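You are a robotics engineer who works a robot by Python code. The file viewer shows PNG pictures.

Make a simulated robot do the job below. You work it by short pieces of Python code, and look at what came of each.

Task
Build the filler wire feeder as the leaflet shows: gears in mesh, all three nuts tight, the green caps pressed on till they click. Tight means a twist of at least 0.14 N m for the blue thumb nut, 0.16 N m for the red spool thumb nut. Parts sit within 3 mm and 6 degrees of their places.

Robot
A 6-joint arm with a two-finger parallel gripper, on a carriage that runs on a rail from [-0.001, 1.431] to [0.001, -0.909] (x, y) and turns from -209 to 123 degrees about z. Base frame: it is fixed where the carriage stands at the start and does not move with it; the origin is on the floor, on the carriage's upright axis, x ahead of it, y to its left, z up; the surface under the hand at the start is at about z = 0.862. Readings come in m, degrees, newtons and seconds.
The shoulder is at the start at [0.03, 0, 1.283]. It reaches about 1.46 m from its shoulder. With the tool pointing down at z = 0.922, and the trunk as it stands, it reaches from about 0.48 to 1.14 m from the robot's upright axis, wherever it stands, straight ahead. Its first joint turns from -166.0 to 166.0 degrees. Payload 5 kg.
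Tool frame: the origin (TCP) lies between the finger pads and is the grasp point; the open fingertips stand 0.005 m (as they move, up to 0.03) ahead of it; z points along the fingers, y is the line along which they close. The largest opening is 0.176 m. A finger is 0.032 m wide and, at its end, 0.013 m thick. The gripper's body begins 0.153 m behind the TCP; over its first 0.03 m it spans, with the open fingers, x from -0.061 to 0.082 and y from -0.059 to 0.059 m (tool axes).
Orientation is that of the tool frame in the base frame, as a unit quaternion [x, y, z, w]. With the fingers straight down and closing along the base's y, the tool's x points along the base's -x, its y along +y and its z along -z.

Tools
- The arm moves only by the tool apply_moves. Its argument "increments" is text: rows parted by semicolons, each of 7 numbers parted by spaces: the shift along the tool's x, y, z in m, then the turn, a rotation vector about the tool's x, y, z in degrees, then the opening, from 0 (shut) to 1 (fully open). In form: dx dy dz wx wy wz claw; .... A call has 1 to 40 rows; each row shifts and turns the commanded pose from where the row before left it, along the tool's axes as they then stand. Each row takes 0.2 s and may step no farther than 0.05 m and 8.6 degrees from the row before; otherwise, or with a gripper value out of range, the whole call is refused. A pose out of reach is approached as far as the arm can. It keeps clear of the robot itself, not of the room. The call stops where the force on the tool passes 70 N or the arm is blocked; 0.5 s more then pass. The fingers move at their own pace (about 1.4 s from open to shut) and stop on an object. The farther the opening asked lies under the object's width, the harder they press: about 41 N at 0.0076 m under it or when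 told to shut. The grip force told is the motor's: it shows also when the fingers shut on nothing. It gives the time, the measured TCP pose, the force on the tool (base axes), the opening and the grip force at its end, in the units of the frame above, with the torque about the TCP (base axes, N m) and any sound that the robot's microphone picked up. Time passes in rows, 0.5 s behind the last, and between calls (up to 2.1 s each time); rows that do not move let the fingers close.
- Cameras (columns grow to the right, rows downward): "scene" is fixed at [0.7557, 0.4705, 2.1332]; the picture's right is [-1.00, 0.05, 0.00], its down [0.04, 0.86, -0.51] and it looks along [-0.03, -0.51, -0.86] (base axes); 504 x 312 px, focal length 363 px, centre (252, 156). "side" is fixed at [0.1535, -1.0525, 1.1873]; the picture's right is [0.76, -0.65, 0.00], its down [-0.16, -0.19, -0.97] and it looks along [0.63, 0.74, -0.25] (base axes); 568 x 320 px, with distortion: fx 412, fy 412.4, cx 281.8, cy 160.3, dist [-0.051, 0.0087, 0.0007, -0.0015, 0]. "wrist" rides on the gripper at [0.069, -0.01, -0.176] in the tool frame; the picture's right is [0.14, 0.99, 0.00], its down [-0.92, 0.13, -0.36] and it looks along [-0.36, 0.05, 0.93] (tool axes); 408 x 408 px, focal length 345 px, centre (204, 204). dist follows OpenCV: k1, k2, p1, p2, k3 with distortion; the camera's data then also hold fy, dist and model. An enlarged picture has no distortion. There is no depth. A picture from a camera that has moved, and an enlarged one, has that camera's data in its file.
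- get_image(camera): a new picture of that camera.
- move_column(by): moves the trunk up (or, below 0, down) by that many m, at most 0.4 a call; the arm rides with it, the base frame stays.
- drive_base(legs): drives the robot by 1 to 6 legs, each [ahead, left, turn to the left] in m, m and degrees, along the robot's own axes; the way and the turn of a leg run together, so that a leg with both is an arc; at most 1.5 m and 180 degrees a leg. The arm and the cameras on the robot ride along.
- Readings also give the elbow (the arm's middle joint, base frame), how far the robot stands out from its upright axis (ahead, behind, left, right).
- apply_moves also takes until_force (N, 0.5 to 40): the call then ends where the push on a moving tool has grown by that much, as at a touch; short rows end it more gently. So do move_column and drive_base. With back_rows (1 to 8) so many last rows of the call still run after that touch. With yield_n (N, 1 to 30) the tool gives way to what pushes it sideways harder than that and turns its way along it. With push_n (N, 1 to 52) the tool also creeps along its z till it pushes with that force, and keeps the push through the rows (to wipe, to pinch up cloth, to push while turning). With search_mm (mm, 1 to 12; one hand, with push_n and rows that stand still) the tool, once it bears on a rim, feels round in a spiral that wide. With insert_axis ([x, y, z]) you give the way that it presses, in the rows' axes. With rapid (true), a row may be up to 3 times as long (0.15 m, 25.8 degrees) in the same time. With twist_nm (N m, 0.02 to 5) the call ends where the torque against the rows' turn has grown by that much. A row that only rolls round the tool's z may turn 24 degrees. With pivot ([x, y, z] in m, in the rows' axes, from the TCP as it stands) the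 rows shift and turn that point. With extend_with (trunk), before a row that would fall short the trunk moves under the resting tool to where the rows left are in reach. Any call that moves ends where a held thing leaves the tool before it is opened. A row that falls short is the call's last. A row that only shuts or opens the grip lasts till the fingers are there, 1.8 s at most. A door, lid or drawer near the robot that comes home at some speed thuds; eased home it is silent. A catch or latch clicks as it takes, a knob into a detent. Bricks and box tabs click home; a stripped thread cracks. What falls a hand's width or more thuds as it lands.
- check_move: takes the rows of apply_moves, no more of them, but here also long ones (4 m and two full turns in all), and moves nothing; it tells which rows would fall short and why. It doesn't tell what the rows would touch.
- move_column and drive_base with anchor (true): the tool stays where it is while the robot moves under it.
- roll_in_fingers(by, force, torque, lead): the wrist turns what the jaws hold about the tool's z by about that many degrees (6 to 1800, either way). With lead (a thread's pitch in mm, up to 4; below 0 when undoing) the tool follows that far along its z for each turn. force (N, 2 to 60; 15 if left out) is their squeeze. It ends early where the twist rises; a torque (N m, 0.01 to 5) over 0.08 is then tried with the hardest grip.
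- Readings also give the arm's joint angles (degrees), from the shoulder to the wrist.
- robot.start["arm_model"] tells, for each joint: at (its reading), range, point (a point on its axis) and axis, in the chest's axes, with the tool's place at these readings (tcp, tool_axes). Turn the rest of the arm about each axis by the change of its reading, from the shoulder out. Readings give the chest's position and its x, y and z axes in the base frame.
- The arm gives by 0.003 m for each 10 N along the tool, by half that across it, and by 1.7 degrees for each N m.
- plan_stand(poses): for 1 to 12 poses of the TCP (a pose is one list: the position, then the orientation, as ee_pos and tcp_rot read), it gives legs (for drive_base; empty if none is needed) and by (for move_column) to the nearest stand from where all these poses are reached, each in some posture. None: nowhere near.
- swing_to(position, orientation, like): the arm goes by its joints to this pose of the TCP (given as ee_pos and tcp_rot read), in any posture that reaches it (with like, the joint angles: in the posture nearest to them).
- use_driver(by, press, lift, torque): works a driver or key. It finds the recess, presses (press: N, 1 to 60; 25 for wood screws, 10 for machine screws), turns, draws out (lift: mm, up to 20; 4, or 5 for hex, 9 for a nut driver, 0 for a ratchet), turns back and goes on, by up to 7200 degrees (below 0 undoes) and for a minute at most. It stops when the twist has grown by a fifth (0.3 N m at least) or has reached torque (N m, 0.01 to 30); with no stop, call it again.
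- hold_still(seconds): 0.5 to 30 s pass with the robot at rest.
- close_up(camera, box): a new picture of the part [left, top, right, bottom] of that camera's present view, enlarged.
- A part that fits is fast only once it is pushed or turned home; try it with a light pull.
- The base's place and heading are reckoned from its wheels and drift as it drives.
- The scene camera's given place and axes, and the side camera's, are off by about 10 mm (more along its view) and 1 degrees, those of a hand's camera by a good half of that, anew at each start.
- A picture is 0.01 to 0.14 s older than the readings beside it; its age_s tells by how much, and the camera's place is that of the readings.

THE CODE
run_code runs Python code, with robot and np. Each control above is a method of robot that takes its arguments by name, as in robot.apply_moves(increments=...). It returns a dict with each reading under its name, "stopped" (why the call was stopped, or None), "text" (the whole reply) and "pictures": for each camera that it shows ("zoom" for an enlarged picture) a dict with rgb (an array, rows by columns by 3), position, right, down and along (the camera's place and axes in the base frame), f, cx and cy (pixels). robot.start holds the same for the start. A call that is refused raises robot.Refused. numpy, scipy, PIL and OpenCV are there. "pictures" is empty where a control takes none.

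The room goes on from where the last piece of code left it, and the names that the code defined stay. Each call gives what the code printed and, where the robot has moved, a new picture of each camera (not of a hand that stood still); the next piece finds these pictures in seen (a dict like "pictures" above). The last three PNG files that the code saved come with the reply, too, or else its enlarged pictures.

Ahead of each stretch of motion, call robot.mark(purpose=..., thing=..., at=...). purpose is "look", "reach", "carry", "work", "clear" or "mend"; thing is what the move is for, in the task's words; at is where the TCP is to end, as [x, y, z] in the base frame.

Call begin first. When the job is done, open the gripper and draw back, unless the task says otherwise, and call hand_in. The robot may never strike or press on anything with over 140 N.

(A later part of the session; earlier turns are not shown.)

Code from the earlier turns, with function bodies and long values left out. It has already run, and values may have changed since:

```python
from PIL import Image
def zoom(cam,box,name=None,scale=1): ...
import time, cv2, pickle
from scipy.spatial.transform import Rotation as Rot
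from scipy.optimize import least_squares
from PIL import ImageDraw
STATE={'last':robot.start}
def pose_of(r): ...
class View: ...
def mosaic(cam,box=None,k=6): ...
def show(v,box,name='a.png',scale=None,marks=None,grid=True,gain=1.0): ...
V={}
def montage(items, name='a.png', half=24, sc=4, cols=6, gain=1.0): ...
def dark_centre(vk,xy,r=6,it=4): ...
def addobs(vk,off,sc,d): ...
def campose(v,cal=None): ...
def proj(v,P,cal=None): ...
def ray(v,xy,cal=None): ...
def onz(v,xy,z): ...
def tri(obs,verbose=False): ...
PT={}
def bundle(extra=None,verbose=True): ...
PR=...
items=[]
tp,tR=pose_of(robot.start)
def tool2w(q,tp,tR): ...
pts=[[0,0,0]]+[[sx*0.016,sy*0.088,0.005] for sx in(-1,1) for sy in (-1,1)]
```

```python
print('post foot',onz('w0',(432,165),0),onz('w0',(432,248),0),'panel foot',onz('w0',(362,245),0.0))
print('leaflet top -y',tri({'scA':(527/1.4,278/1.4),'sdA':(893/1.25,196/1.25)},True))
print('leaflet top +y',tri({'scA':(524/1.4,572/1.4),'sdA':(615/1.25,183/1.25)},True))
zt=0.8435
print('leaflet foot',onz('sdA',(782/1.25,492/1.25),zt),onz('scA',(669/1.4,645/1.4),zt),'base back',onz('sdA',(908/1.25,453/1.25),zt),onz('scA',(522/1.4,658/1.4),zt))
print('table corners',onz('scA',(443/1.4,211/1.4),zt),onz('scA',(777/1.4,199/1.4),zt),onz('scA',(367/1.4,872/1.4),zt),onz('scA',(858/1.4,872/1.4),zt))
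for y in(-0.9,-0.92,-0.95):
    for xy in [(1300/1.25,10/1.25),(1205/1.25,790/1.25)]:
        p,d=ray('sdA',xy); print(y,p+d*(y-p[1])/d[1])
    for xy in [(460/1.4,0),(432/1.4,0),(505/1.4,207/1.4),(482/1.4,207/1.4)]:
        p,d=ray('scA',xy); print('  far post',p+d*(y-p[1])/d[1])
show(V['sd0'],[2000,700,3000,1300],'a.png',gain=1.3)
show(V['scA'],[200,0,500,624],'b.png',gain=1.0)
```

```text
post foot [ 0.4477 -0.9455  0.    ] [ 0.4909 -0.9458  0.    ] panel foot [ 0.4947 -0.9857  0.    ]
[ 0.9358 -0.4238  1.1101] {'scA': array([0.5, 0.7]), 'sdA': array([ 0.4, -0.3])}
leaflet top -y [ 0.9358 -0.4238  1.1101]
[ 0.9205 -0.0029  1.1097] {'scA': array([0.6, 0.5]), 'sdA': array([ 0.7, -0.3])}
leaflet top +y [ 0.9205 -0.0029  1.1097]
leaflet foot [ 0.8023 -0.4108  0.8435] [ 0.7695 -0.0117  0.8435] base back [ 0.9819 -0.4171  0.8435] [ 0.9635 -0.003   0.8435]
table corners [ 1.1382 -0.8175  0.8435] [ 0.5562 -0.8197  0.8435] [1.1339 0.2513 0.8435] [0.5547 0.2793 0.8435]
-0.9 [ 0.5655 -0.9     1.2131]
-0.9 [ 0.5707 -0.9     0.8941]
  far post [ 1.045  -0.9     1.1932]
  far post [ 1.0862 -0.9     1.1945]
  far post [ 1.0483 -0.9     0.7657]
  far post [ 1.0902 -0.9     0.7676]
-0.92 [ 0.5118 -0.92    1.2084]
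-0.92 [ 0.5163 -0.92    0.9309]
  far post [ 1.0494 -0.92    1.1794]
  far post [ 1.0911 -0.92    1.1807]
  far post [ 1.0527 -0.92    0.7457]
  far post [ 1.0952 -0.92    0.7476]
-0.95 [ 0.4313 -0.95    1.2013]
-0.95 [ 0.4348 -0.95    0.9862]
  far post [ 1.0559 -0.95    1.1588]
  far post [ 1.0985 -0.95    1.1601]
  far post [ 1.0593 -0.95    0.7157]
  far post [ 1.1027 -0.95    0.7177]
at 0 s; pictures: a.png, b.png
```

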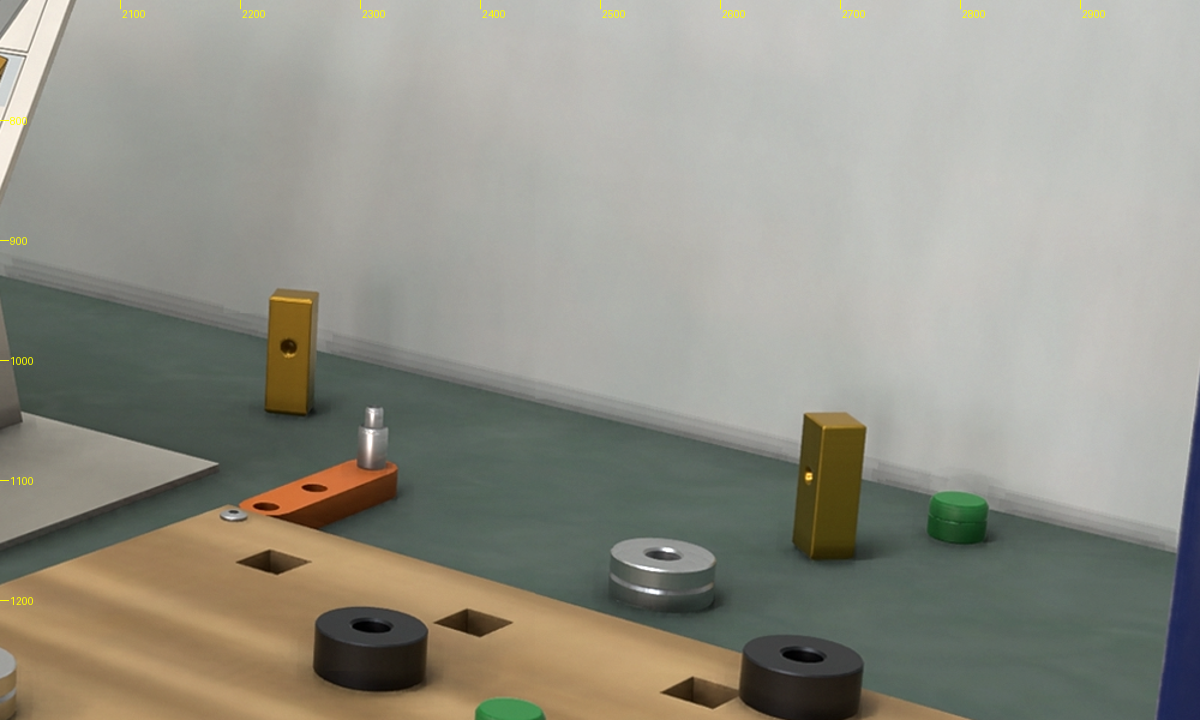

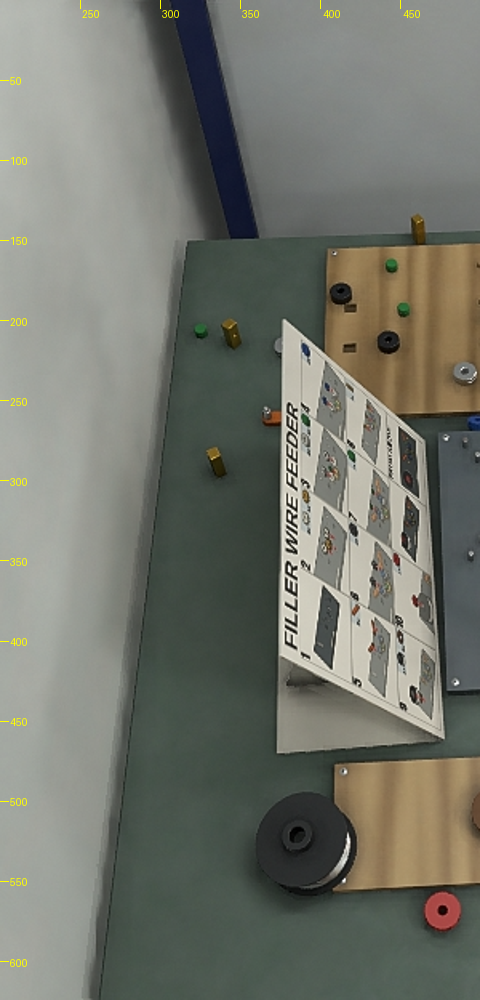

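```python
from scipy.ndimage import map_coordinates, gaussian_filter
def axis_from(tx,ty):
    n=np.array([np.tan(tx),np.tan(ty),1.]); return n/np.linalg.norm(n)
def frame(n):
    n=np.asarray(n,float); u=np.array([1.,0,0])-n*n[0]; u/=np.linalg.norm(u); return u,np.cross(n,u)
def circ(c,n,r,ang):
    u,w=frame(n); return np.asarray(c)+r*(np.outer(np.cos(ang),u)+np.outer(np.sin(ang),w))
def smooth(v,box,s=1.0):
    l,t,r,b=box; l=max(0,l);t=max(0,t)
    a=v.rgb[t:b,l:r].astype(np.float32)
    return cv2.GaussianBlur(a,(0,0),s),l,t
def edge_find(v,uv,nrm,w,sig=1.0,sign=0):
    box=[int(uv[:,0].min()-w-8),int(uv[:,1].min()-w-8),int(uv[:,0].max()+w+9),int(uv[:,1].max()+w+9)]
    a,l,t=smooth(v,box,sig)
    if a.size==0: return uv,np.zeros(len(uv))
    s=np.arange(-w-1,w+1.01,0.25)
    P=uv[:,None,:]+s[None,:,None]*nrm[:,None,:]
    prof=np.stack([map_coordinates(a[...,c],[P[...,1]-t-.5,P[...,0]-l-.5],order=1,mode='nearest') for c in range(3)],-1)
    d=(prof[:,8:]-prof[:,:-8])/2
    g=np.linalg.norm(d,axis=2)
    if sign: g=g*(sign*d.sum(2)>0)
    ss=s[4:-4]
    g2=g*np.exp(-0.5*(ss/(1.2*w))**2)
    i=g2.argmax(1); out=np.zeros(len(uv)); st=g[np.arange(len(uv)),i].copy()
    for j in range(len(uv)):
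        lo=max(0,i[j]-5);hi=min(len(ss),i[j]+6); ww=np.clip(g[j,lo:hi]-0.7*st[j],0,None)
        out[j]=(ww*ss[lo:hi]).sum()/ww.sum() if ww.sum()>0 else 0
        if i[j]==0 or i[j]==len(ss)-1: st[j]=0
    return uv+out[:,None]*nrm,st
def fit_model(curves,x0,free,ws=(6,4,3,2),thr=2.0,prior=None,verbose=True):
    """curves(x)-> list of (view, pts Nx3, tangents Nx3[, sign]); x dict"""
    x=dict(x0)
    for w in ws:
        meas=[]
        for cv in curves(x):
            vk,P,T=cv[:3]; sg=cv[3] if len(cv)>3 else 0
            uv=proj(vk,P); tt=proj(vk,P+1e-4*T)-uv; tt/=np.linalg.norm(tt,axis=1)[:,None]+1e-12
            nr=np.stack([tt[:,1],-tt[:,0]],1)
            e,st=edge_find(V[vk],uv,nr,w*(1 if V[vk].cam!='scene' else 0.6),sign=sg)
            meas.append((e,nr,np.clip(st/thr-1,0,1)))
        def res(z):
            xx=dict(x); xx.update(zip(free,z))
            r=[((proj(cv[0],cv[1])-e)*nr).sum(1)*wt for cv,(e,nr,wt) in zip(curves(xx),meas)]
            if prior: r.append(np.array([(xx[k]-m)/s for k,(m,s) in prior.items()]))
            return np.concatenate(r)
        s=least_squares(res,[x[k] for k in free],x_scale=1e-3,loss='cauchy',f_scale=max(0.5,w/5))
        x.update(zip(free,s.x))
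    if verbose: print({k:round(float(np.degrees(x[k]) if k in('tx','ty','yaw') else x[k]*1000),2) for k in x},'mad px',round(float(np.median(np.abs(s.fun[s.fun!=0]))),2))
    return x
def ring(vk,c,n,r,part='all',N=48,lim=75,excl=None):
    v=V[vk]; p,_=campose(v); u,w=frame(n); d=p-np.asarray(c); a0=np.arctan2(d@w,d@u)
    if part=='all': ang=np.linspace(0,2*np.pi,N,endpoint=False)
    elif part=='near': ang=a0+np.radians(np.linspace(-lim,lim,N//2))
    elif part=='far': ang=a0+np.pi+np.radians(np.linspace(-lim,lim,N//2))
    else: ang=np.radians(np.linspace(part[0],part[1],N//2))
    P=circ(c,n,r,ang); T=circ([0,0,0],n,1,ang+np.pi/2)
    return (vk,P,T)
def sides(vk,c,n,r,h0,h1,N=10,which=(1,-1)):
    p,_=campose(V[vk]); d=p-np.asarray(c); d=d-n*(d@n); D=np.linalg.norm(d); d/=D; e=np.cross(n,d)
    s=r/D; P=[]
    for sg in which:
        for h in np.linspace(h0,h1,N): P.append(c+r*(s*d+sg*np.sqrt(1-s*s)*e)+n*h)
    P=np.array(P); return (vk,P,np.tile(n,(len(P),1)))
def overlay(curvs,name='a.png',pad=14,size=380,gain=1.0,cols=3):
    vks=[]
    for c in curvs:
        if c[0] not in vks: vks.append(c[0])
    ims=[]
    for vk in vks:
        uv=np.concatenate([proj(vk,c[1]) for c in curvs if c[0]==vk]); ce=(uv.min(0)+uv.max(0))/2; h=int((uv.max(0)-uv.min(0)).max()/2*1.15+pad)
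        l,t=int(ce[0])-h,int(ce[1])-h
        im=show(V[vk],[l,t,l+2*h,t+2*h],None,size/(2*h),marks=[np.vstack([uv]*3)],grid=False,gain=gain); ImageDraw.Draw(im).text((2,2),f'{vk} l{l} t{t} s{size/(2*h):.2f}',fill=(255,255,0)); ims.append(im)
    if name: sheet(ims,name,cols,size)
    return ims
def sheet(ims,name,cols=3,size=380):
    cols=min(cols,len(ims)); rows=(len(ims)+cols-1)//cols
    out=Image.new('RGB',(cols*size,rows*size))
    for i,im in enumerate(ims): out.paste(im,((i%cols)*size,(i//cols)*size))
    out.save(name)
def cen(x): return np.array([x['x'],x['y'],x['z']])
def axn(x): return axis_from(x.get('tx',0),x.get('ty',0))
def cylmodel(vks,hole=True,bottom=True):
    def f(x):
        c=cen(x); n=axn(x); out=[]
        for vk in vks:
            out.append(ring(vk,c-n*0.0003,n,x['r'],'far',lim=88))
            if hole: out.append(ring(vk,c,n,x['rh'],'near'))
            if bottom: out.append(ring(vk,c-n*x['h'],n,x['r'],'near'))
            if V[vk].cam=='side': out.append(sides(vk,c,n,x['r'],-0.001,-x['h']+0.001))
        return out
    return f
PART={}
ims=[]
for n,vks,r,h,rh in [('R1',['w0','sc0','sd0'],.015,.014,.0056),('R2',['w0','sd0'],.015,.014,.0056),('K1',['w0','sc0','sd0'],.0155,.014,.005),('K2',['w0','sc0','sd0'],.0155,.014,.005),
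   ('C1',['w0','sc0','sd0'],.009,.012,0),('C2',['w0','sc0','sd0'],.009,.012,0),('C3',['sc0','sd0'],.009,.012,0)]:
    m=cylmodel(vks,hole=rh>0)
    x0=dict(zip('xyz',PT[n]),r=r,h=h,rh=rh,tx=0,ty=0)
    print(n,end=' '); PART[n]=fit_model(m,x0,['x','y','z','r','h']+(['rh'] if rh else []),ws=(8,5,3,2))
    ims+=overlay(m(PART[n]),None,size=280,gain=1.3)
sheet(ims,'a.png',5,280)
```

```text
R1 {'x': 725.63, 'y': -528.95, 'z': 869.59, 'r': 15.66, 'h': 8.1, 'rh': 5.88, 'tx': 0.0, 'ty': 0.0} mad px 0.25
R2 {'x': 976.83, 'y': -597.38, 'z': 857.45, 'r': 15.58, 'h': 15.03, 'rh': 6.03, 'tx': 0.0, 'ty': 0.0} mad px 0.33
K1 {'x': 831.03, 'y': -590.5, 'z': 869.65, 'r': 15.54, 'h': 13.97, 'rh': 5.85, 'tx': 0.0, 'ty': 0.0} mad px 0.32
K2 {'x': 899.31, 'y': -684.18, 'z': 869.49, 'r': 15.53, 'h': 13.86, 'rh': 5.63, 'tx': 0.0, 'ty': 0.0} mad px 0.34
C1 {'x': 808.93, 'y': -650.6, 'z': 868.31, 'r': 8.67, 'h': 12.86, 'rh': 0.0, 'tx': 0.0, 'ty': 0.0} mad px 0.3
C2 {'x': 825.77, 'y': -736.44, 'z': 868.45, 'r': 8.63, 'h': 12.9, 'rh': 0.0, 'tx': 0.0, 'ty': 0.0} mad px 0.45
C3 {'x': 1099.75, 'y': -633.43, 'z': 856.05, 'r': 8.64, 'h': 12.92, 'rh': 0.0, 'tx': 0.0, 'ty': 0.0} mad px 0.2
at 0 s; pictures: a.png
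```

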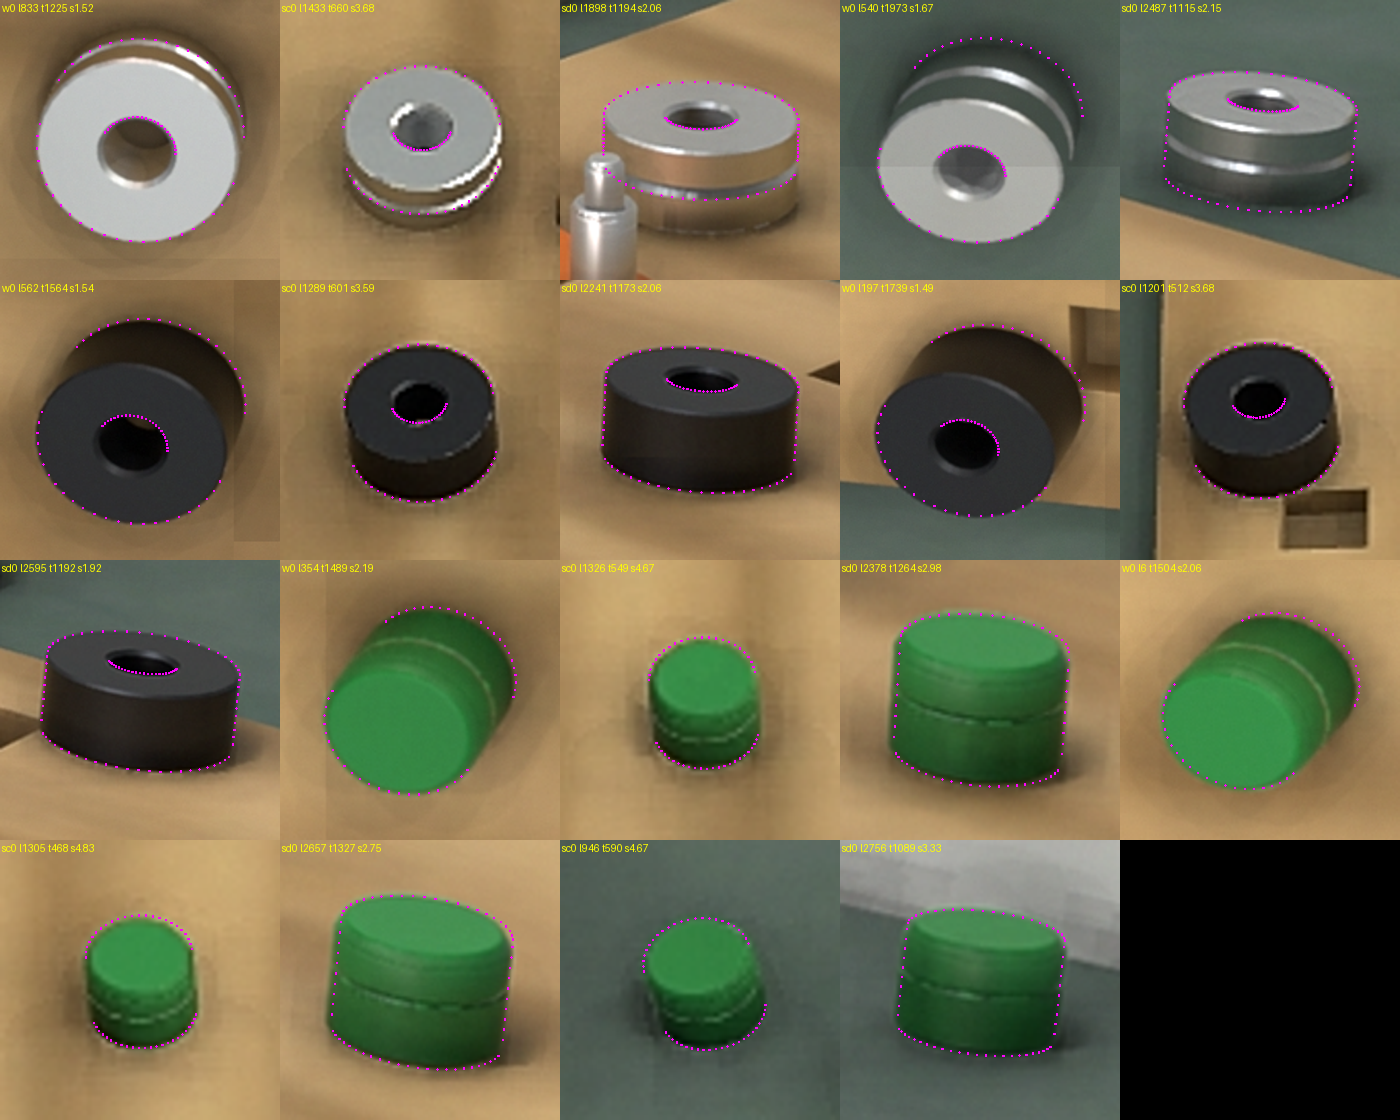

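```python
def unwarp(vk,c,n=(0,0,1.),half=0.028,res=0.00012,u=None,gain=1.0):
    n=np.asarray(n,float)
    if u is None: u,w=frame(n)
    else: w=np.cross(n,u)
    s=np.arange(-half,half,res)+res/2
    # picture as seen from the robot: up = +x(u), right = -y(w)
    P=np.asarray(c)+(-s)[:,None,None]*u+(-s)[None,:,None]*w
    uv=proj(vk,P).astype(np.float32)-0.5
    im=cv2.remap(V[vk].rgb,uv[...,0],uv[...,1],cv2.INTER_CUBIC)
    return np.clip(im*float(gain),0,255).astype(np.uint8)
def holemodel(vks,rr=None):
    def f(x):
        c=cen(x); n=axn(x); out=[]
        for vk in vks:
            out.append(ring(vk,c,n,x['rh'],'near',lim=85))
            out.append(ring(vk,c,n,x['rh'],'far',lim=85))
        return out
    return f
ims=[]
for n,tx,ty in [('W1',0,0),('G',0,0),('W2',np.radians(-25),0)]:
    for vk in ['w0','sc0','sd0']:
        im=Image.fromarray(unwarp(vk,PT[n],axis_from(tx,ty),res=0.00014)); d=ImageDraw.Draw(im)
        for r in (0.0058,0.0175,0.023): 
            R=r/0.00014; d.ellipse([200-R,200-R,200+R,200+R],outline=(255,0,255))
        ims.append(im)
sheet(ims,'a.png',3,400)
ims=[show(V[vk],list(proj(vk,PT[n])-h)+list(proj(vk,PT[n])+h),None,400/(2*h),gain=1.5) for n in('N1','N2') for vk,h in(('w0',100),('sc0',40),('sd0',80))]
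sheet(ims,'b.png',3,400)
```

```text
at 0 s; pictures: a.png, b.png
```

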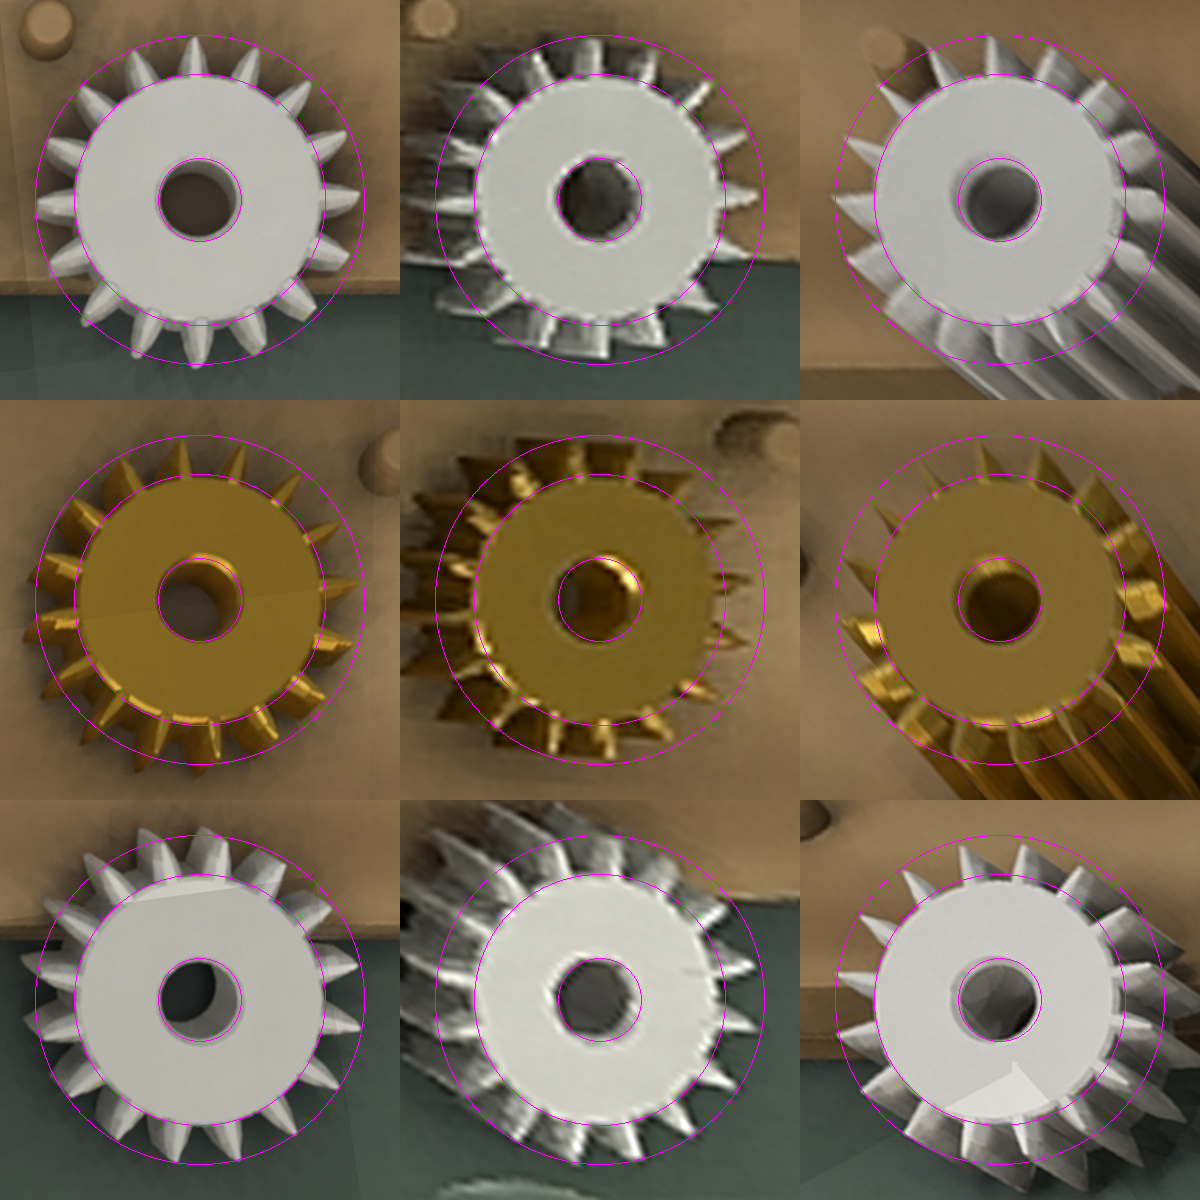

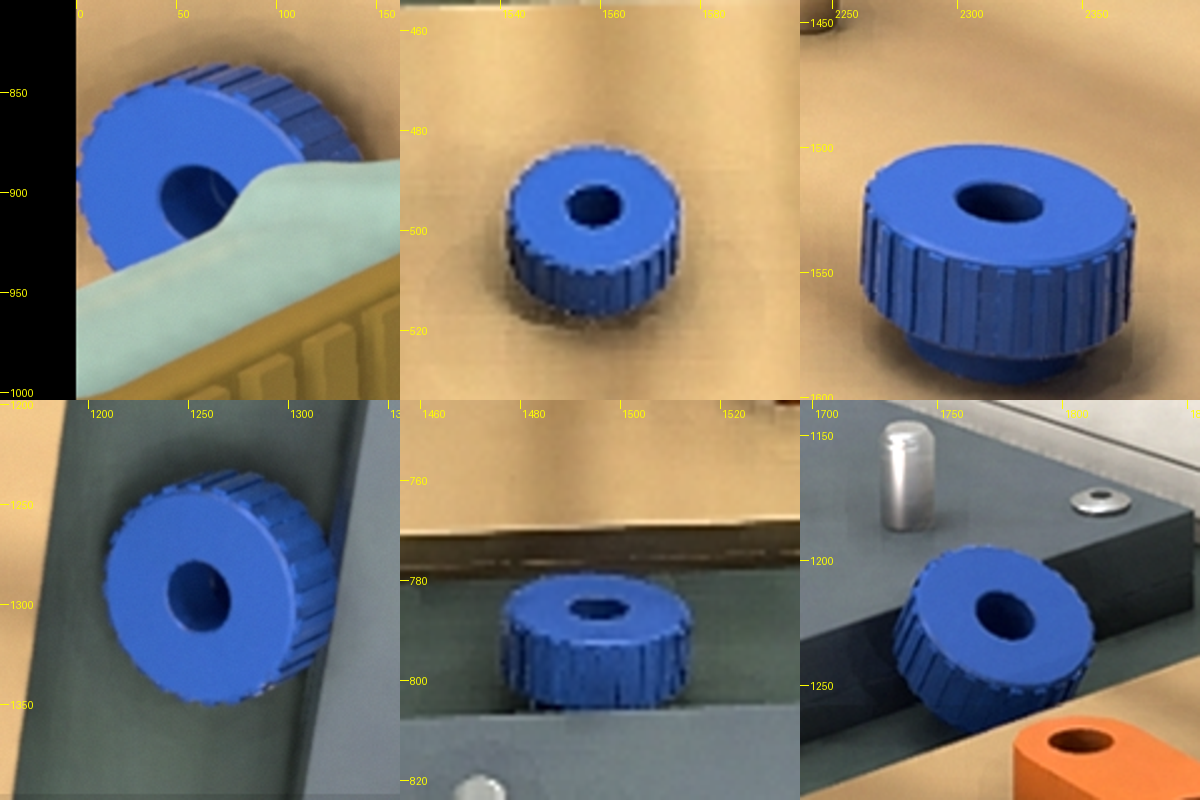

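```python
def sample(vk,P):
    uv=proj(vk,P); sh=uv.shape[:-1]; uv=uv.reshape(-1,1,2).astype(np.float32)-0.5
    out=np.concatenate([cv2.remap(V[vk].rgb,uv[i:i+30000,:,0],uv[i:i+30000,:,1],cv2.INTER_LINEAR) for i in range(0,len(uv),30000)])
    return out.reshape(sh+(3,)).astype(float)
def phase(vk,c,n,dz=-0.0012,rs=(0.0195,0.0205,0.0212),sector=None,chan=None):
    ang=np.linspace(0,2*np.pi,720,endpoint=False); z=0
    for r in rs:
        s=sample(vk,circ(c+n*dz,n,r,ang)); g=s.mean(1) if chan is None else s@np.array(chan)
        g=g-gaussian_filter(g,30,mode='wrap')
        m=np.ones(720)
        if sector is not None:
            dd=(np.degrees(ang)-sector[0]+180)%360-180; m=np.cos(np.clip(dd/sector[1],-1,1)*np.pi/2)**2
        z+=(g*m*np.exp(1j*16*ang)).sum()/m.sum()
    return np.degrees(np.angle(z))/16,abs(z)
def gearmodel(vks,skip=None):
    def f(x):
        c=cen(x); n=axn(x); out=[]
        for vk in vks:
            out.append(ring(vk,c,n,x['rh'],'near',lim=80))
            g=x['yaw']+np.radians(11.25)+np.arange(16)*np.pi/8
            ang=np.concatenate([g+np.radians(d) for d in(-2.5,0,2.5)])
            out.append((vk,circ(c-n*0.0002,n,x['r'],ang),circ([0,0,0],n,1,ang+np.pi/2)))
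        return out
    return f
ims=[]
for n,tx in [('W1',0),('G',0),('W2',np.radians(-25))]:
    ch=(0.5,0.5,-1) if n=='G' else None
    ph=[phase(vk,PT[n],axis_from(tx,0),chan=ch) for vk in('w0','sc0','sd0')]; print(n,ph)
    x0=dict(zip('xyz',PT[n]),r=0.0173,rh=0.0058,tx=tx,ty=0,yaw=np.radians(ph[0][0]))
    m=gearmodel(['w0','sc0','sd0']); PART[n]=fit_model(m,x0,['x','y','z','r','rh','tx','ty'],ws=(4,3,2,2))
    print(phase('w0',cen(PART[n]),axn(PART[n]),chan=ch))
    ims+=overlay(m(PART[n]),None,size=280,gain=1.1,pad=24)
def nutmodel(vks):
    def f(x):
        c=cen(x); n=axn(x); out=[]
        for vk in vks:
            out.append(ring(vk,c,n,x['rh'],'all'))
            out.append(ring(vk,c-n*0.0005,n,x['r'],'far',lim=88))
            out.append(sides(vk,c,n,x['r'],-0.002,-0.009))
        return out
    return f
for n,ty,vks in[('N1',0,['sc0','sd0']),('N2',np.radians(-33),['w0','sc0','sd0'])]:
    m=nutmodel(vks); x0=dict(zip('xyz',PT[n]),r=0.013,rh=0.0042,tx=0,ty=ty)
    PART[n]=fit_model(m,x0,['x','y','z','r','rh']+(['tx','ty'] if ty else []),ws=(6,4,3,2))
    ims+=overlay(m(PART[n]),None,size=280,gain=1.4,pad=24)
sheet(ims,'a.png',5,280)
```

```text
W1 [(np.float64(1.2080036030229404), np.float64(86.8528137485103)), (np.float64(1.1974991479999233), np.float64(66.15592507808526)), (np.float64(1.2516463857853146), np.float64(24.645675672075406))]
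{'x': 604.96, 'y': -536.15, 'z': 865.3, 'r': 17.25, 'rh': 5.4, 'tx': -0.44, 'ty': -0.17, 'yaw': 1.21} mad px 0.21
(np.float64(1.2673525373140115), np.float64(86.32838900572654))
G [(np.float64(6.530104599662594), np.float64(34.698556324025425)), (np.float64(6.480181033997727), np.float64(14.532784529704434)), (np.float64(6.569653032304927), np.float64(19.19422370896201))]
{'x': 673.78, 'y': -633.59, 'z': 865.58, 'r': 17.12, 'rh': 5.85, 'tx': -0.77, 'ty': 0.14, 'yaw': 6.53} mad px 0.38
(np.float64(6.622143982460053), np.float64(36.10123103080518))
W2 [(np.float64(-9.262698599785539), np.float64(90.69468771805643)), (np.float64(-9.049448115004035), np.float64(72.2953184881767)), (np.float64(-10.481830657256632), np.float64(52.95274067194985))]
{'x': 583.92, 'y': -639.4, 'z': 861.43, 'r': 17.31, 'rh': 5.5, 'tx': -23.39, 'ty': 0.23, 'yaw': -9.26} mad px 0.38
(np.float64(-9.598689152774906), np.float64(89.93588727027459))
{'x': 649.72, 'y': -721.36, 'z': 871.38, 'r': 13.51, 'rh': 4.31, 'tx': 0.0, 'ty': 0.0} mad px 0.18
{'x': 711.46, 'y': -451.43, 'z': 861.48, 'r': 13.38, 'rh': 4.36, 'tx': -4.12, 'ty': -31.38} mad px 0.19
at 0 s; pictures: a.png
```

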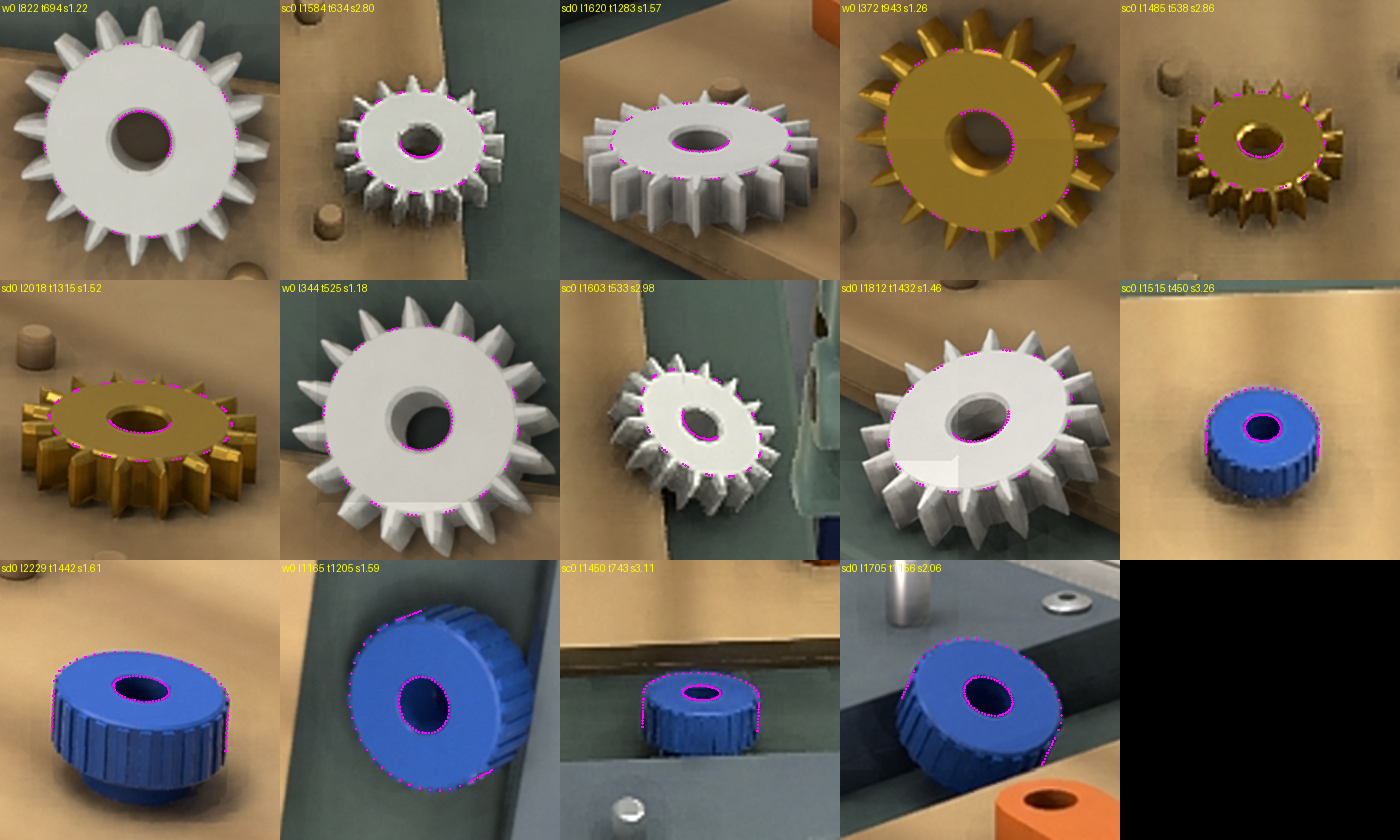

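```python
AM=robot.start['arm_model']
def fk(q,chest):
    R=np.eye(3); t=np.zeros(3); pts=[]
    for i in range(7):
        a=np.array(AM['axis'][i]); p=np.array(AM['point'][i])
        pts.append(R@p+t+chest)
        if np.linalg.norm(a)<.5: continue
        Q=Rot.from_rotvec(a/np.linalg.norm(a)*np.radians(q[i]-AM['at'][i])).as_matrix()
        t=R@(p-Q@p)+t; R=R@Q
    return R@np.array(AM['tcp'])+t+chest,Rot.from_matrix(R@np.array(AM['tool_axes']).T),pts
def ik(p,R,chest,q0):
    idx=[0,1,3,4,5,6]
    def res(z):
        q=np.zeros(7); q[idx]=z; pp,RR,_=fk(q,chest)
        return np.concatenate([(pp-p)*100,(RR*R.inv()).as_rotvec()*30,1e-4*(z-np.array(q0)[idx])])
    s=least_squares(res,np.array(q0,float)[idx]); q=np.zeros(7); q[idx]=s.x
    return q,np.linalg.norm(s.fun[:6])
R0=Rot.from_quat([0,1,0,0])
def ori(yaw=0,n=(0,0,1.)):
    """tool pointing along -n, turned by yaw (deg, ccw from above) from the start's orientation"""
    n=np.asarray(n,float)/np.linalg.norm(n); ax=np.cross([0,0,1.],n); s=np.linalg.norm(ax)
    Q=Rot.from_rotvec(ax/s*np.arctan2(s,n[2])) if s>1e-9 else Rot.identity()
    return Q*Rot.from_euler('z',yaw,degrees=True)*R0
tests={'G':([.674,-.634,.885],ori(0)),'SI':([.64,-.325,.89],ori(0)),'SIhi':([.64,-.325,.96],ori(0)),'W1':([.605,-.536,.885],ori(0)),'W2':([.575,-.639,.88],ori(0,axn(PART['W2']))),
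'N2':([.71,-.462,.88],ori(90,axn(PART['N2']))),'R2':([.977,-.597,.88],ori(0)),'Q2':([1.05,-.612,.905],ori(30)),'Q2hi':([1.05,-.612,1.0],ori(30)),'Q3':([1.055,-.395,.905],ori(-30)),'Q1':([.785,-.803,.905],ori(30)),
'spool':([.935,.11,.93],ori(0,axis_from(np.radians(10),0))),'RN':([.777,.184,.88],ori(0)),'SP':([.69,-.134,.97],ori(0))}
for y0,dz in[(-0.33,0),(-0.33,-0.2),(-0.25,-0.2),(-0.4,-0.2)]:
    print(y0,dz)
    for n,(p,R) in tests.items():
        ch=np.array([0,y0,1.283+dz]); a=-np.degrees(np.arctan2(p[1]-y0,p[0]))
        yaw=(R*R0.inv()).as_euler('ZYX',degrees=True)[0]
        q,e=ik(np.array(p),R,ch,[a,40,0,100,0,40,-a-yaw]); print('  ',n,np.round(q,0),round(e,3))
```

```text
-0.33 0
   G [ 25.  51.   0. 112.  -0.  17. -25.] 0.0
   SI [ -0.  48.   0. 126.  -0.   7.   1.] 0.0
   SIhi [ -0.  41.   0. 126.  -0.  13.   0.] 0.0
   W1 [ 20.  48.   0. 125.  -0.   6. -20.] 0.0
   W2 [ 37.  51.   0. 137. -28. -30. -10.] 0.0
   N2 [  25.   56.    0.  109.   53.   38. -164.] 0.0
   R2 [ 16.  66.   0.  67.   0.  46. -16.] 0.0
   Q2 [ 15.  72.   0.  49.   0.  59. -45.] 0.0
   Q2hi [ 15.  67.   0.  49.   0.  64. -45.] 0.0
   Q3 [ 4. 68.  0. 58.  0. 54. 26.] 0.0
   Q1 [ 32.  58.   0.  85.  -0.  37. -62.] 0.0
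   spool [-25.  71.   0.  49.   4.  69.  23.] 0.0
   RN [-35.  61.   0.  82.  -0.  37.  35.] 0.0
   SP [-17.  43.   0. 116.  -0.  21.  17.] 0.0
-0.33 -0.2
   G [ 25.  36.   0. 111.  -0.  34. -25.] 0.0
   SI [ -0.  30.   0. 124.  -0.  26.   0.] 0.0
   SIhi [ -0.  24.   0. 121.  -0.  34.   0.] 0.0
   W1 [ 20.  30.   0. 124.  -0.  26. -20.] 0.0
   W2 [ 37.  29.   0. 137. -71. -14.  36.] 0.0
   N2 [  25.   40.    0.  110.   41.   49. -148.] 0.0
   R2 [ 16.  55.   0.  66.   0.  59. -16.] 0.0
   Q2 [ 15.  63.   0.  46.   0.  72. -45.] 0.0
   Q2hi [ 15.  60.   0.  39.   0.  81. -45.] 0.0
   Q3 [ 4. 59.  0. 55.  0. 67. 26.] 0.0
   Q1 [ 32.  46.   0.  83.   0.  51. -62.] 0.0
   spool [-25.  62.   0.  44.   4.  83.  24.] 0.0
   RN [-35.  49.   0.  81.   0.  50.  35.] 0.0
   SP [-17.  29.   0. 111.   0.  40.  17.] 0.0
-0.25 -0.2
   G [ 31.  38.   0. 106.  -0.  37. -31.] 0.0
   SI [  7.  30.   0. 123.  -0.  27.  -7.] 0.0
   SIhi [  7.  25.   0. 121.  -0.  35.  -7.] 0.0
   W1 [ 26.  32.   0. 120.  -0.  28. -26.] 0.0
   W2 [  43.   31.    0.  130.   86.   16. -127.] 0.0
   N2 [  30.   42.    0.  105.   37.   53. -148.] 0.0
   R2 [ 20.  58.   0.  60.   0.  62. -20.] 0.0
   Q2 [ 20.  67.   0.  36.   0.  77. -50.] 0.0
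   Q2hi [ 20.  66.   0.  27.   0.  87. -50.] 0.0
   Q3 [ 8. 60.  0. 53.  0. 68. 22.] 0.0
   Q1 [ 36.  50.   0.  75.   0.  55. -66.] 0.0
   spool [-21.  58.   0.  54.   4.  78.  19.] 0.0
   RN [-30.  45.   0.  89.   0.  46.  30.] 0.0
   SP [-10.  27.   0. 114.  -0.  39.  10.] 0.0
-0.4 -0.2
   G [ 20.  34.   0. 114.  -0.  31. -20.] 0.0
   SI [ -7.  30.   0. 123.  -0.  27.   7.] 0.0
   SIhi [ -7.  25.   0. 121.  -0.  35.   7.] 0.0
   W1 [ 13.  29.   0. 126.  -0.  24. -13.] 0.0
   W2 [ 30.  28.   0. 141. -51. -15.  22.] 0.0
   N2 [  20.   39.    0.  114.   46.   45. -148.] 0.0
   R2 [ 12.  54.   0.  70.   0.  57. -12.] 0.0
   Q2 [ 12.  60.   0.  51.   0.  69. -42.] 0.0
   Q2hi [ 12.  58.   0.  45.   0.  77. -42.] 0.0
   Q3 [-0. 58.  0. 55.  0. 66. 30.] 0.0
   Q1 [ 28.  43.   0.  89.   0.  47. -58.] 0.0
   spool [-28.  68.   0.  31.   5.  90.  28.] 0.0
   RN [-38.  52.   0.  74.   0.  55.  38.] 0.0
   SP [-22.  30.   0. 108.   0.  42.  22.] 0.0
at 0 s; pictures: none, as the robot has not moved
```

```python
from scipy.spatial.transform import Slerp
LOG=[]
CMD={'p':np.array(robot.start['ee_pos']),'R':R0,'w':1.0}
WMAX=0.176
def brief(r):
    keys=['stopped','time_s','ee_pos','tcp_rot','force','wrist_torque','width','grasp_force','joint angles']
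    known=set(keys)|{'text','pictures','elbow','trunk travel left (down, up)','robot x, y, heading','stands out','chest position','chest axes'}
    print(' | '.join(f'{k}: {r.get(k)}' for k in keys), '| chest',r.get('chest position'))
    ex=[l for l in r['text'].split('\n') if l.split(':')[0] not in known and l.strip()]
    if ex: print('   >>',' / '.join(ex))
def took(r,quiet=False):
    STATE['last']=r; LOG.append({k:v for k,v in r.items() if k!='pictures'})
    if not quiet: brief(r)
    return r
def rows_from(poses,start=None):
    p,R=(CMD['p'],CMD['R']) if start is None else start
    rows=[]
    for pp,RR,w in poses:
        d=R.inv().apply(pp-p); rv=np.degrees((R.inv()*RR).as_rotvec())
        rows.append(' '.join(f'{v:.6f}' for v in d)+' '+' '.join(f'{v:.4f}' for v in rv)+f' {w:.4f}')
        p,R=pp,RR
    return rows
def dense_path(pts,blend):
    pts=[np.asarray(p,float) for p in pts]; out=[pts[0]]
    for i in range(1,len(pts)-1):
        a,b,c=pts[i-1],pts[i],pts[i+1]; la=np.linalg.norm(b-a); lc=np.linalg.norm(c-b)
        if la<1e-6 or lc<1e-6: continue
        bl=blend[i-1] if np.ndim(blend) else blend
        ra=min(bl,la*(0.5 if i>1 else 0.6)); rc=min(bl,lc*(0.5 if i<len(pts)-2 else 0.6))
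        p0=b+(a-b)/la*ra; p2=b+(c-b)/lc*rc
        for t in np.linspace(0,1,25): out.append((1-t)**2*p0+2*t*(1-t)*b+t*t*p2)
    out.append(pts[-1]); out=np.array(out)
    s=np.r_[0,np.cumsum(np.linalg.norm(np.diff(out,axis=0),axis=1)+1e-9)]
    return out,s
def sstep(u,a,b):
    u=np.clip((u-a)/(b-a),0,1); return u*u*(3-2*u)*0.5+u*0.5
def plan(via,R1=None,w1=None,blend=0.05,rspan=(0,1),wspan=(0,1),vmax=0.04,rmax=7.5,nmin=2,acc=0.012,Rvia=None):
    """flowing path through via points; orientation and opening change over the given parts of its length"""
    R1=CMD['R'] if R1 is None else R1; w0=CMD['w']; w1=w0 if w1 is None else w1
    P,s=dense_path([CMD['p']]+list(via),blend); L=s[-1]
    u=np.linspace(0,1,801); pos=np.stack([np.interp(u*L,s,P[:,k]) for k in range(3)],1)
    if Rvia is None:
        rv=(R1*CMD['R'].inv()).as_rotvec(); Rs=Rot.from_rotvec(sstep(u,*rspan)[:,None]*rv)*CMD['R']
    else:
        ks=[(0,CMD['R'])]+list(Rvia)+[(1,R1)]
        Rs=Slerp([k[0] for k in ks],Rot.concatenate([k[1] for k in ks]))(u)
    ws=w0+(w1-w0)*sstep(u,*wspan)
    dr=np.degrees((Rs[:-1].inv()*Rs[1:]).magnitude()); dl=L/800
    c=np.maximum(np.maximum(dl/vmax,dr/rmax),np.abs(np.diff(ws))/0.13); C=np.r_[0,np.cumsum(c+1e-9)]
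    ramp=max(1.0,vmax/acc*0.7); T=C[-1]
    if T<ramp: ramp=np.sqrt(T*ramp)
    tt=np.linspace(0,1,1001); N=max(nmin,int(np.ceil(T+ramp)))
    vel=np.minimum(1,np.minimum(tt,1-tt)*N/ramp); cum=np.r_[0,np.cumsum(vel[1:]+vel[:-1])]; cum/=cum[-1]
    uu=np.interp(np.interp(np.arange(1,N+1)/N,tt,cum)*T,C,u); uu[-1]=1
    sl=Slerp(u,Rs)
    return [(np.array([np.interp(a,u,pos[:,k]) for k in range(3)]),sl(a),float(np.interp(a,u,ws))) for a in uu]
def resync(r=None):
    p,R=pose_of(r or STATE['last']); CMD['p']=p; CMD['R']=R
def run(poses,quiet=False,**kw):
    assert len(poses)<=40,len(poses)
    r=robot.apply_moves(increments='; '.join(rows_from(poses)),**kw); took(r,quiet)
    CMD['p'],CMD['R'],CMD['w']=poses[-1]
    p,R=pose_of(r)
    if not quiet: print('   meas-cmd mm',np.round((p-CMD['p'])*1000,2),'deg',np.round(np.degrees((R*CMD['R'].inv()).as_rotvec()),2))
    if r['stopped'] or any(k in kw for k in('push_n','yield_n','search_mm')): resync(r)
    return r
robot.mark(purpose='reach',thing='brass gear',at=[0.674,-0.634,0.885])
r=took(robot.move_column(by=-0.15)); print(r['text']); resync()
```

```text
stopped: None | time_s: 2.4 | ee_pos: [0.5856, -0.4803, 0.9862] | tcp_rot: [-0.001, 1.0, 0.0, 0.0] | force: [-0.4, -0.4, -0.5] | wrist_torque: [-0.02, 0.02, -0.03] | width: 0.176 | grasp_force: 0.0 | joint angles: [40.8, 33.5, 0.0, 106.4, 0.0, 40.1, -40.8] | chest [0.0003, 0.0005, 1.1329]
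time_s: 2.4
ee_pos: [0.5856, -0.4803, 0.9862]
tcp_rot: [-0.001, 1.0, 0.0, 0.0]
force: [-0.4, -0.4, -0.5]
wrist_torque: [-0.02, 0.02, -0.03]
width: 0.176
grasp_force: 0.0
joint angles: [40.8, 33.5, 0.0, 106.4, 0.0, 40.1, -40.8]
elbow: [0.3294, -0.2602, 1.65]
trunk travel left (down, up): [-0.1, 0.25]
robot x, y, heading: [0.0014, -0.0011, -0.1]
stands out: [0.658, 0.247, 1.661, 1.139]
chest position: [0.0003, 0.0005, 1.1329]
chest axes: [[1.0, 0.0, 0.0], [0.0, 1.0, 0.0], [0.0, 0.0, 1.0]]
at 2 s; pictures: scene, wrist, side
```

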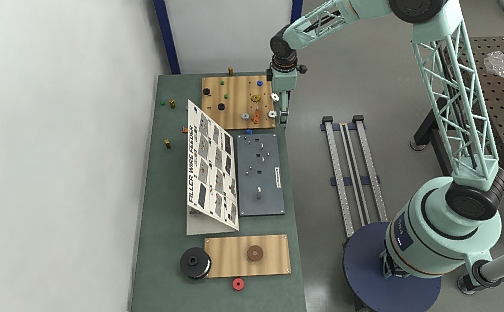

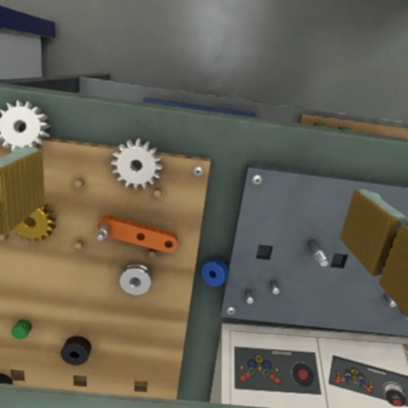

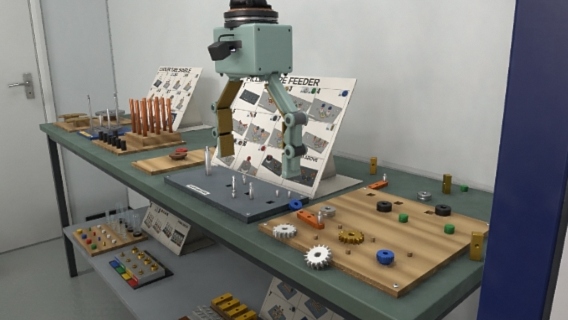

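```python
V['w1']=mosaic('wrist',[0,90,408,408])
V['sd1']=mosaic('side',[195,0,320,190])
V['sc1']=mosaic('scene',[255,20,320,130])
print(V['w1'].pos,V['w0'].pos,V['w1'].R,V['w0'].R)
show(V['w1'],[0,540,2448,2448],'a.png'); show(V['sd1'],[1170,0,1920,1140],'b.png',scale=1.2); show(V['sc1'],[1530,120,1920,780],'c.png',scale=2)
```

```text
[ 0.5154 -0.4895  1.1633] [ 0.515  -0.4879  1.3122] [[-0.1396  0.9232  0.3581]
 [ 0.9902  0.1306  0.0496]
 [-0.001   0.3616 -0.9323]] [[-0.1388  0.9232  0.3583]
 [ 0.9903  0.1292  0.0508]
 [ 0.0007  0.3619 -0.9322]]
at 2 s; pictures: a.png, b.png, c.png
```

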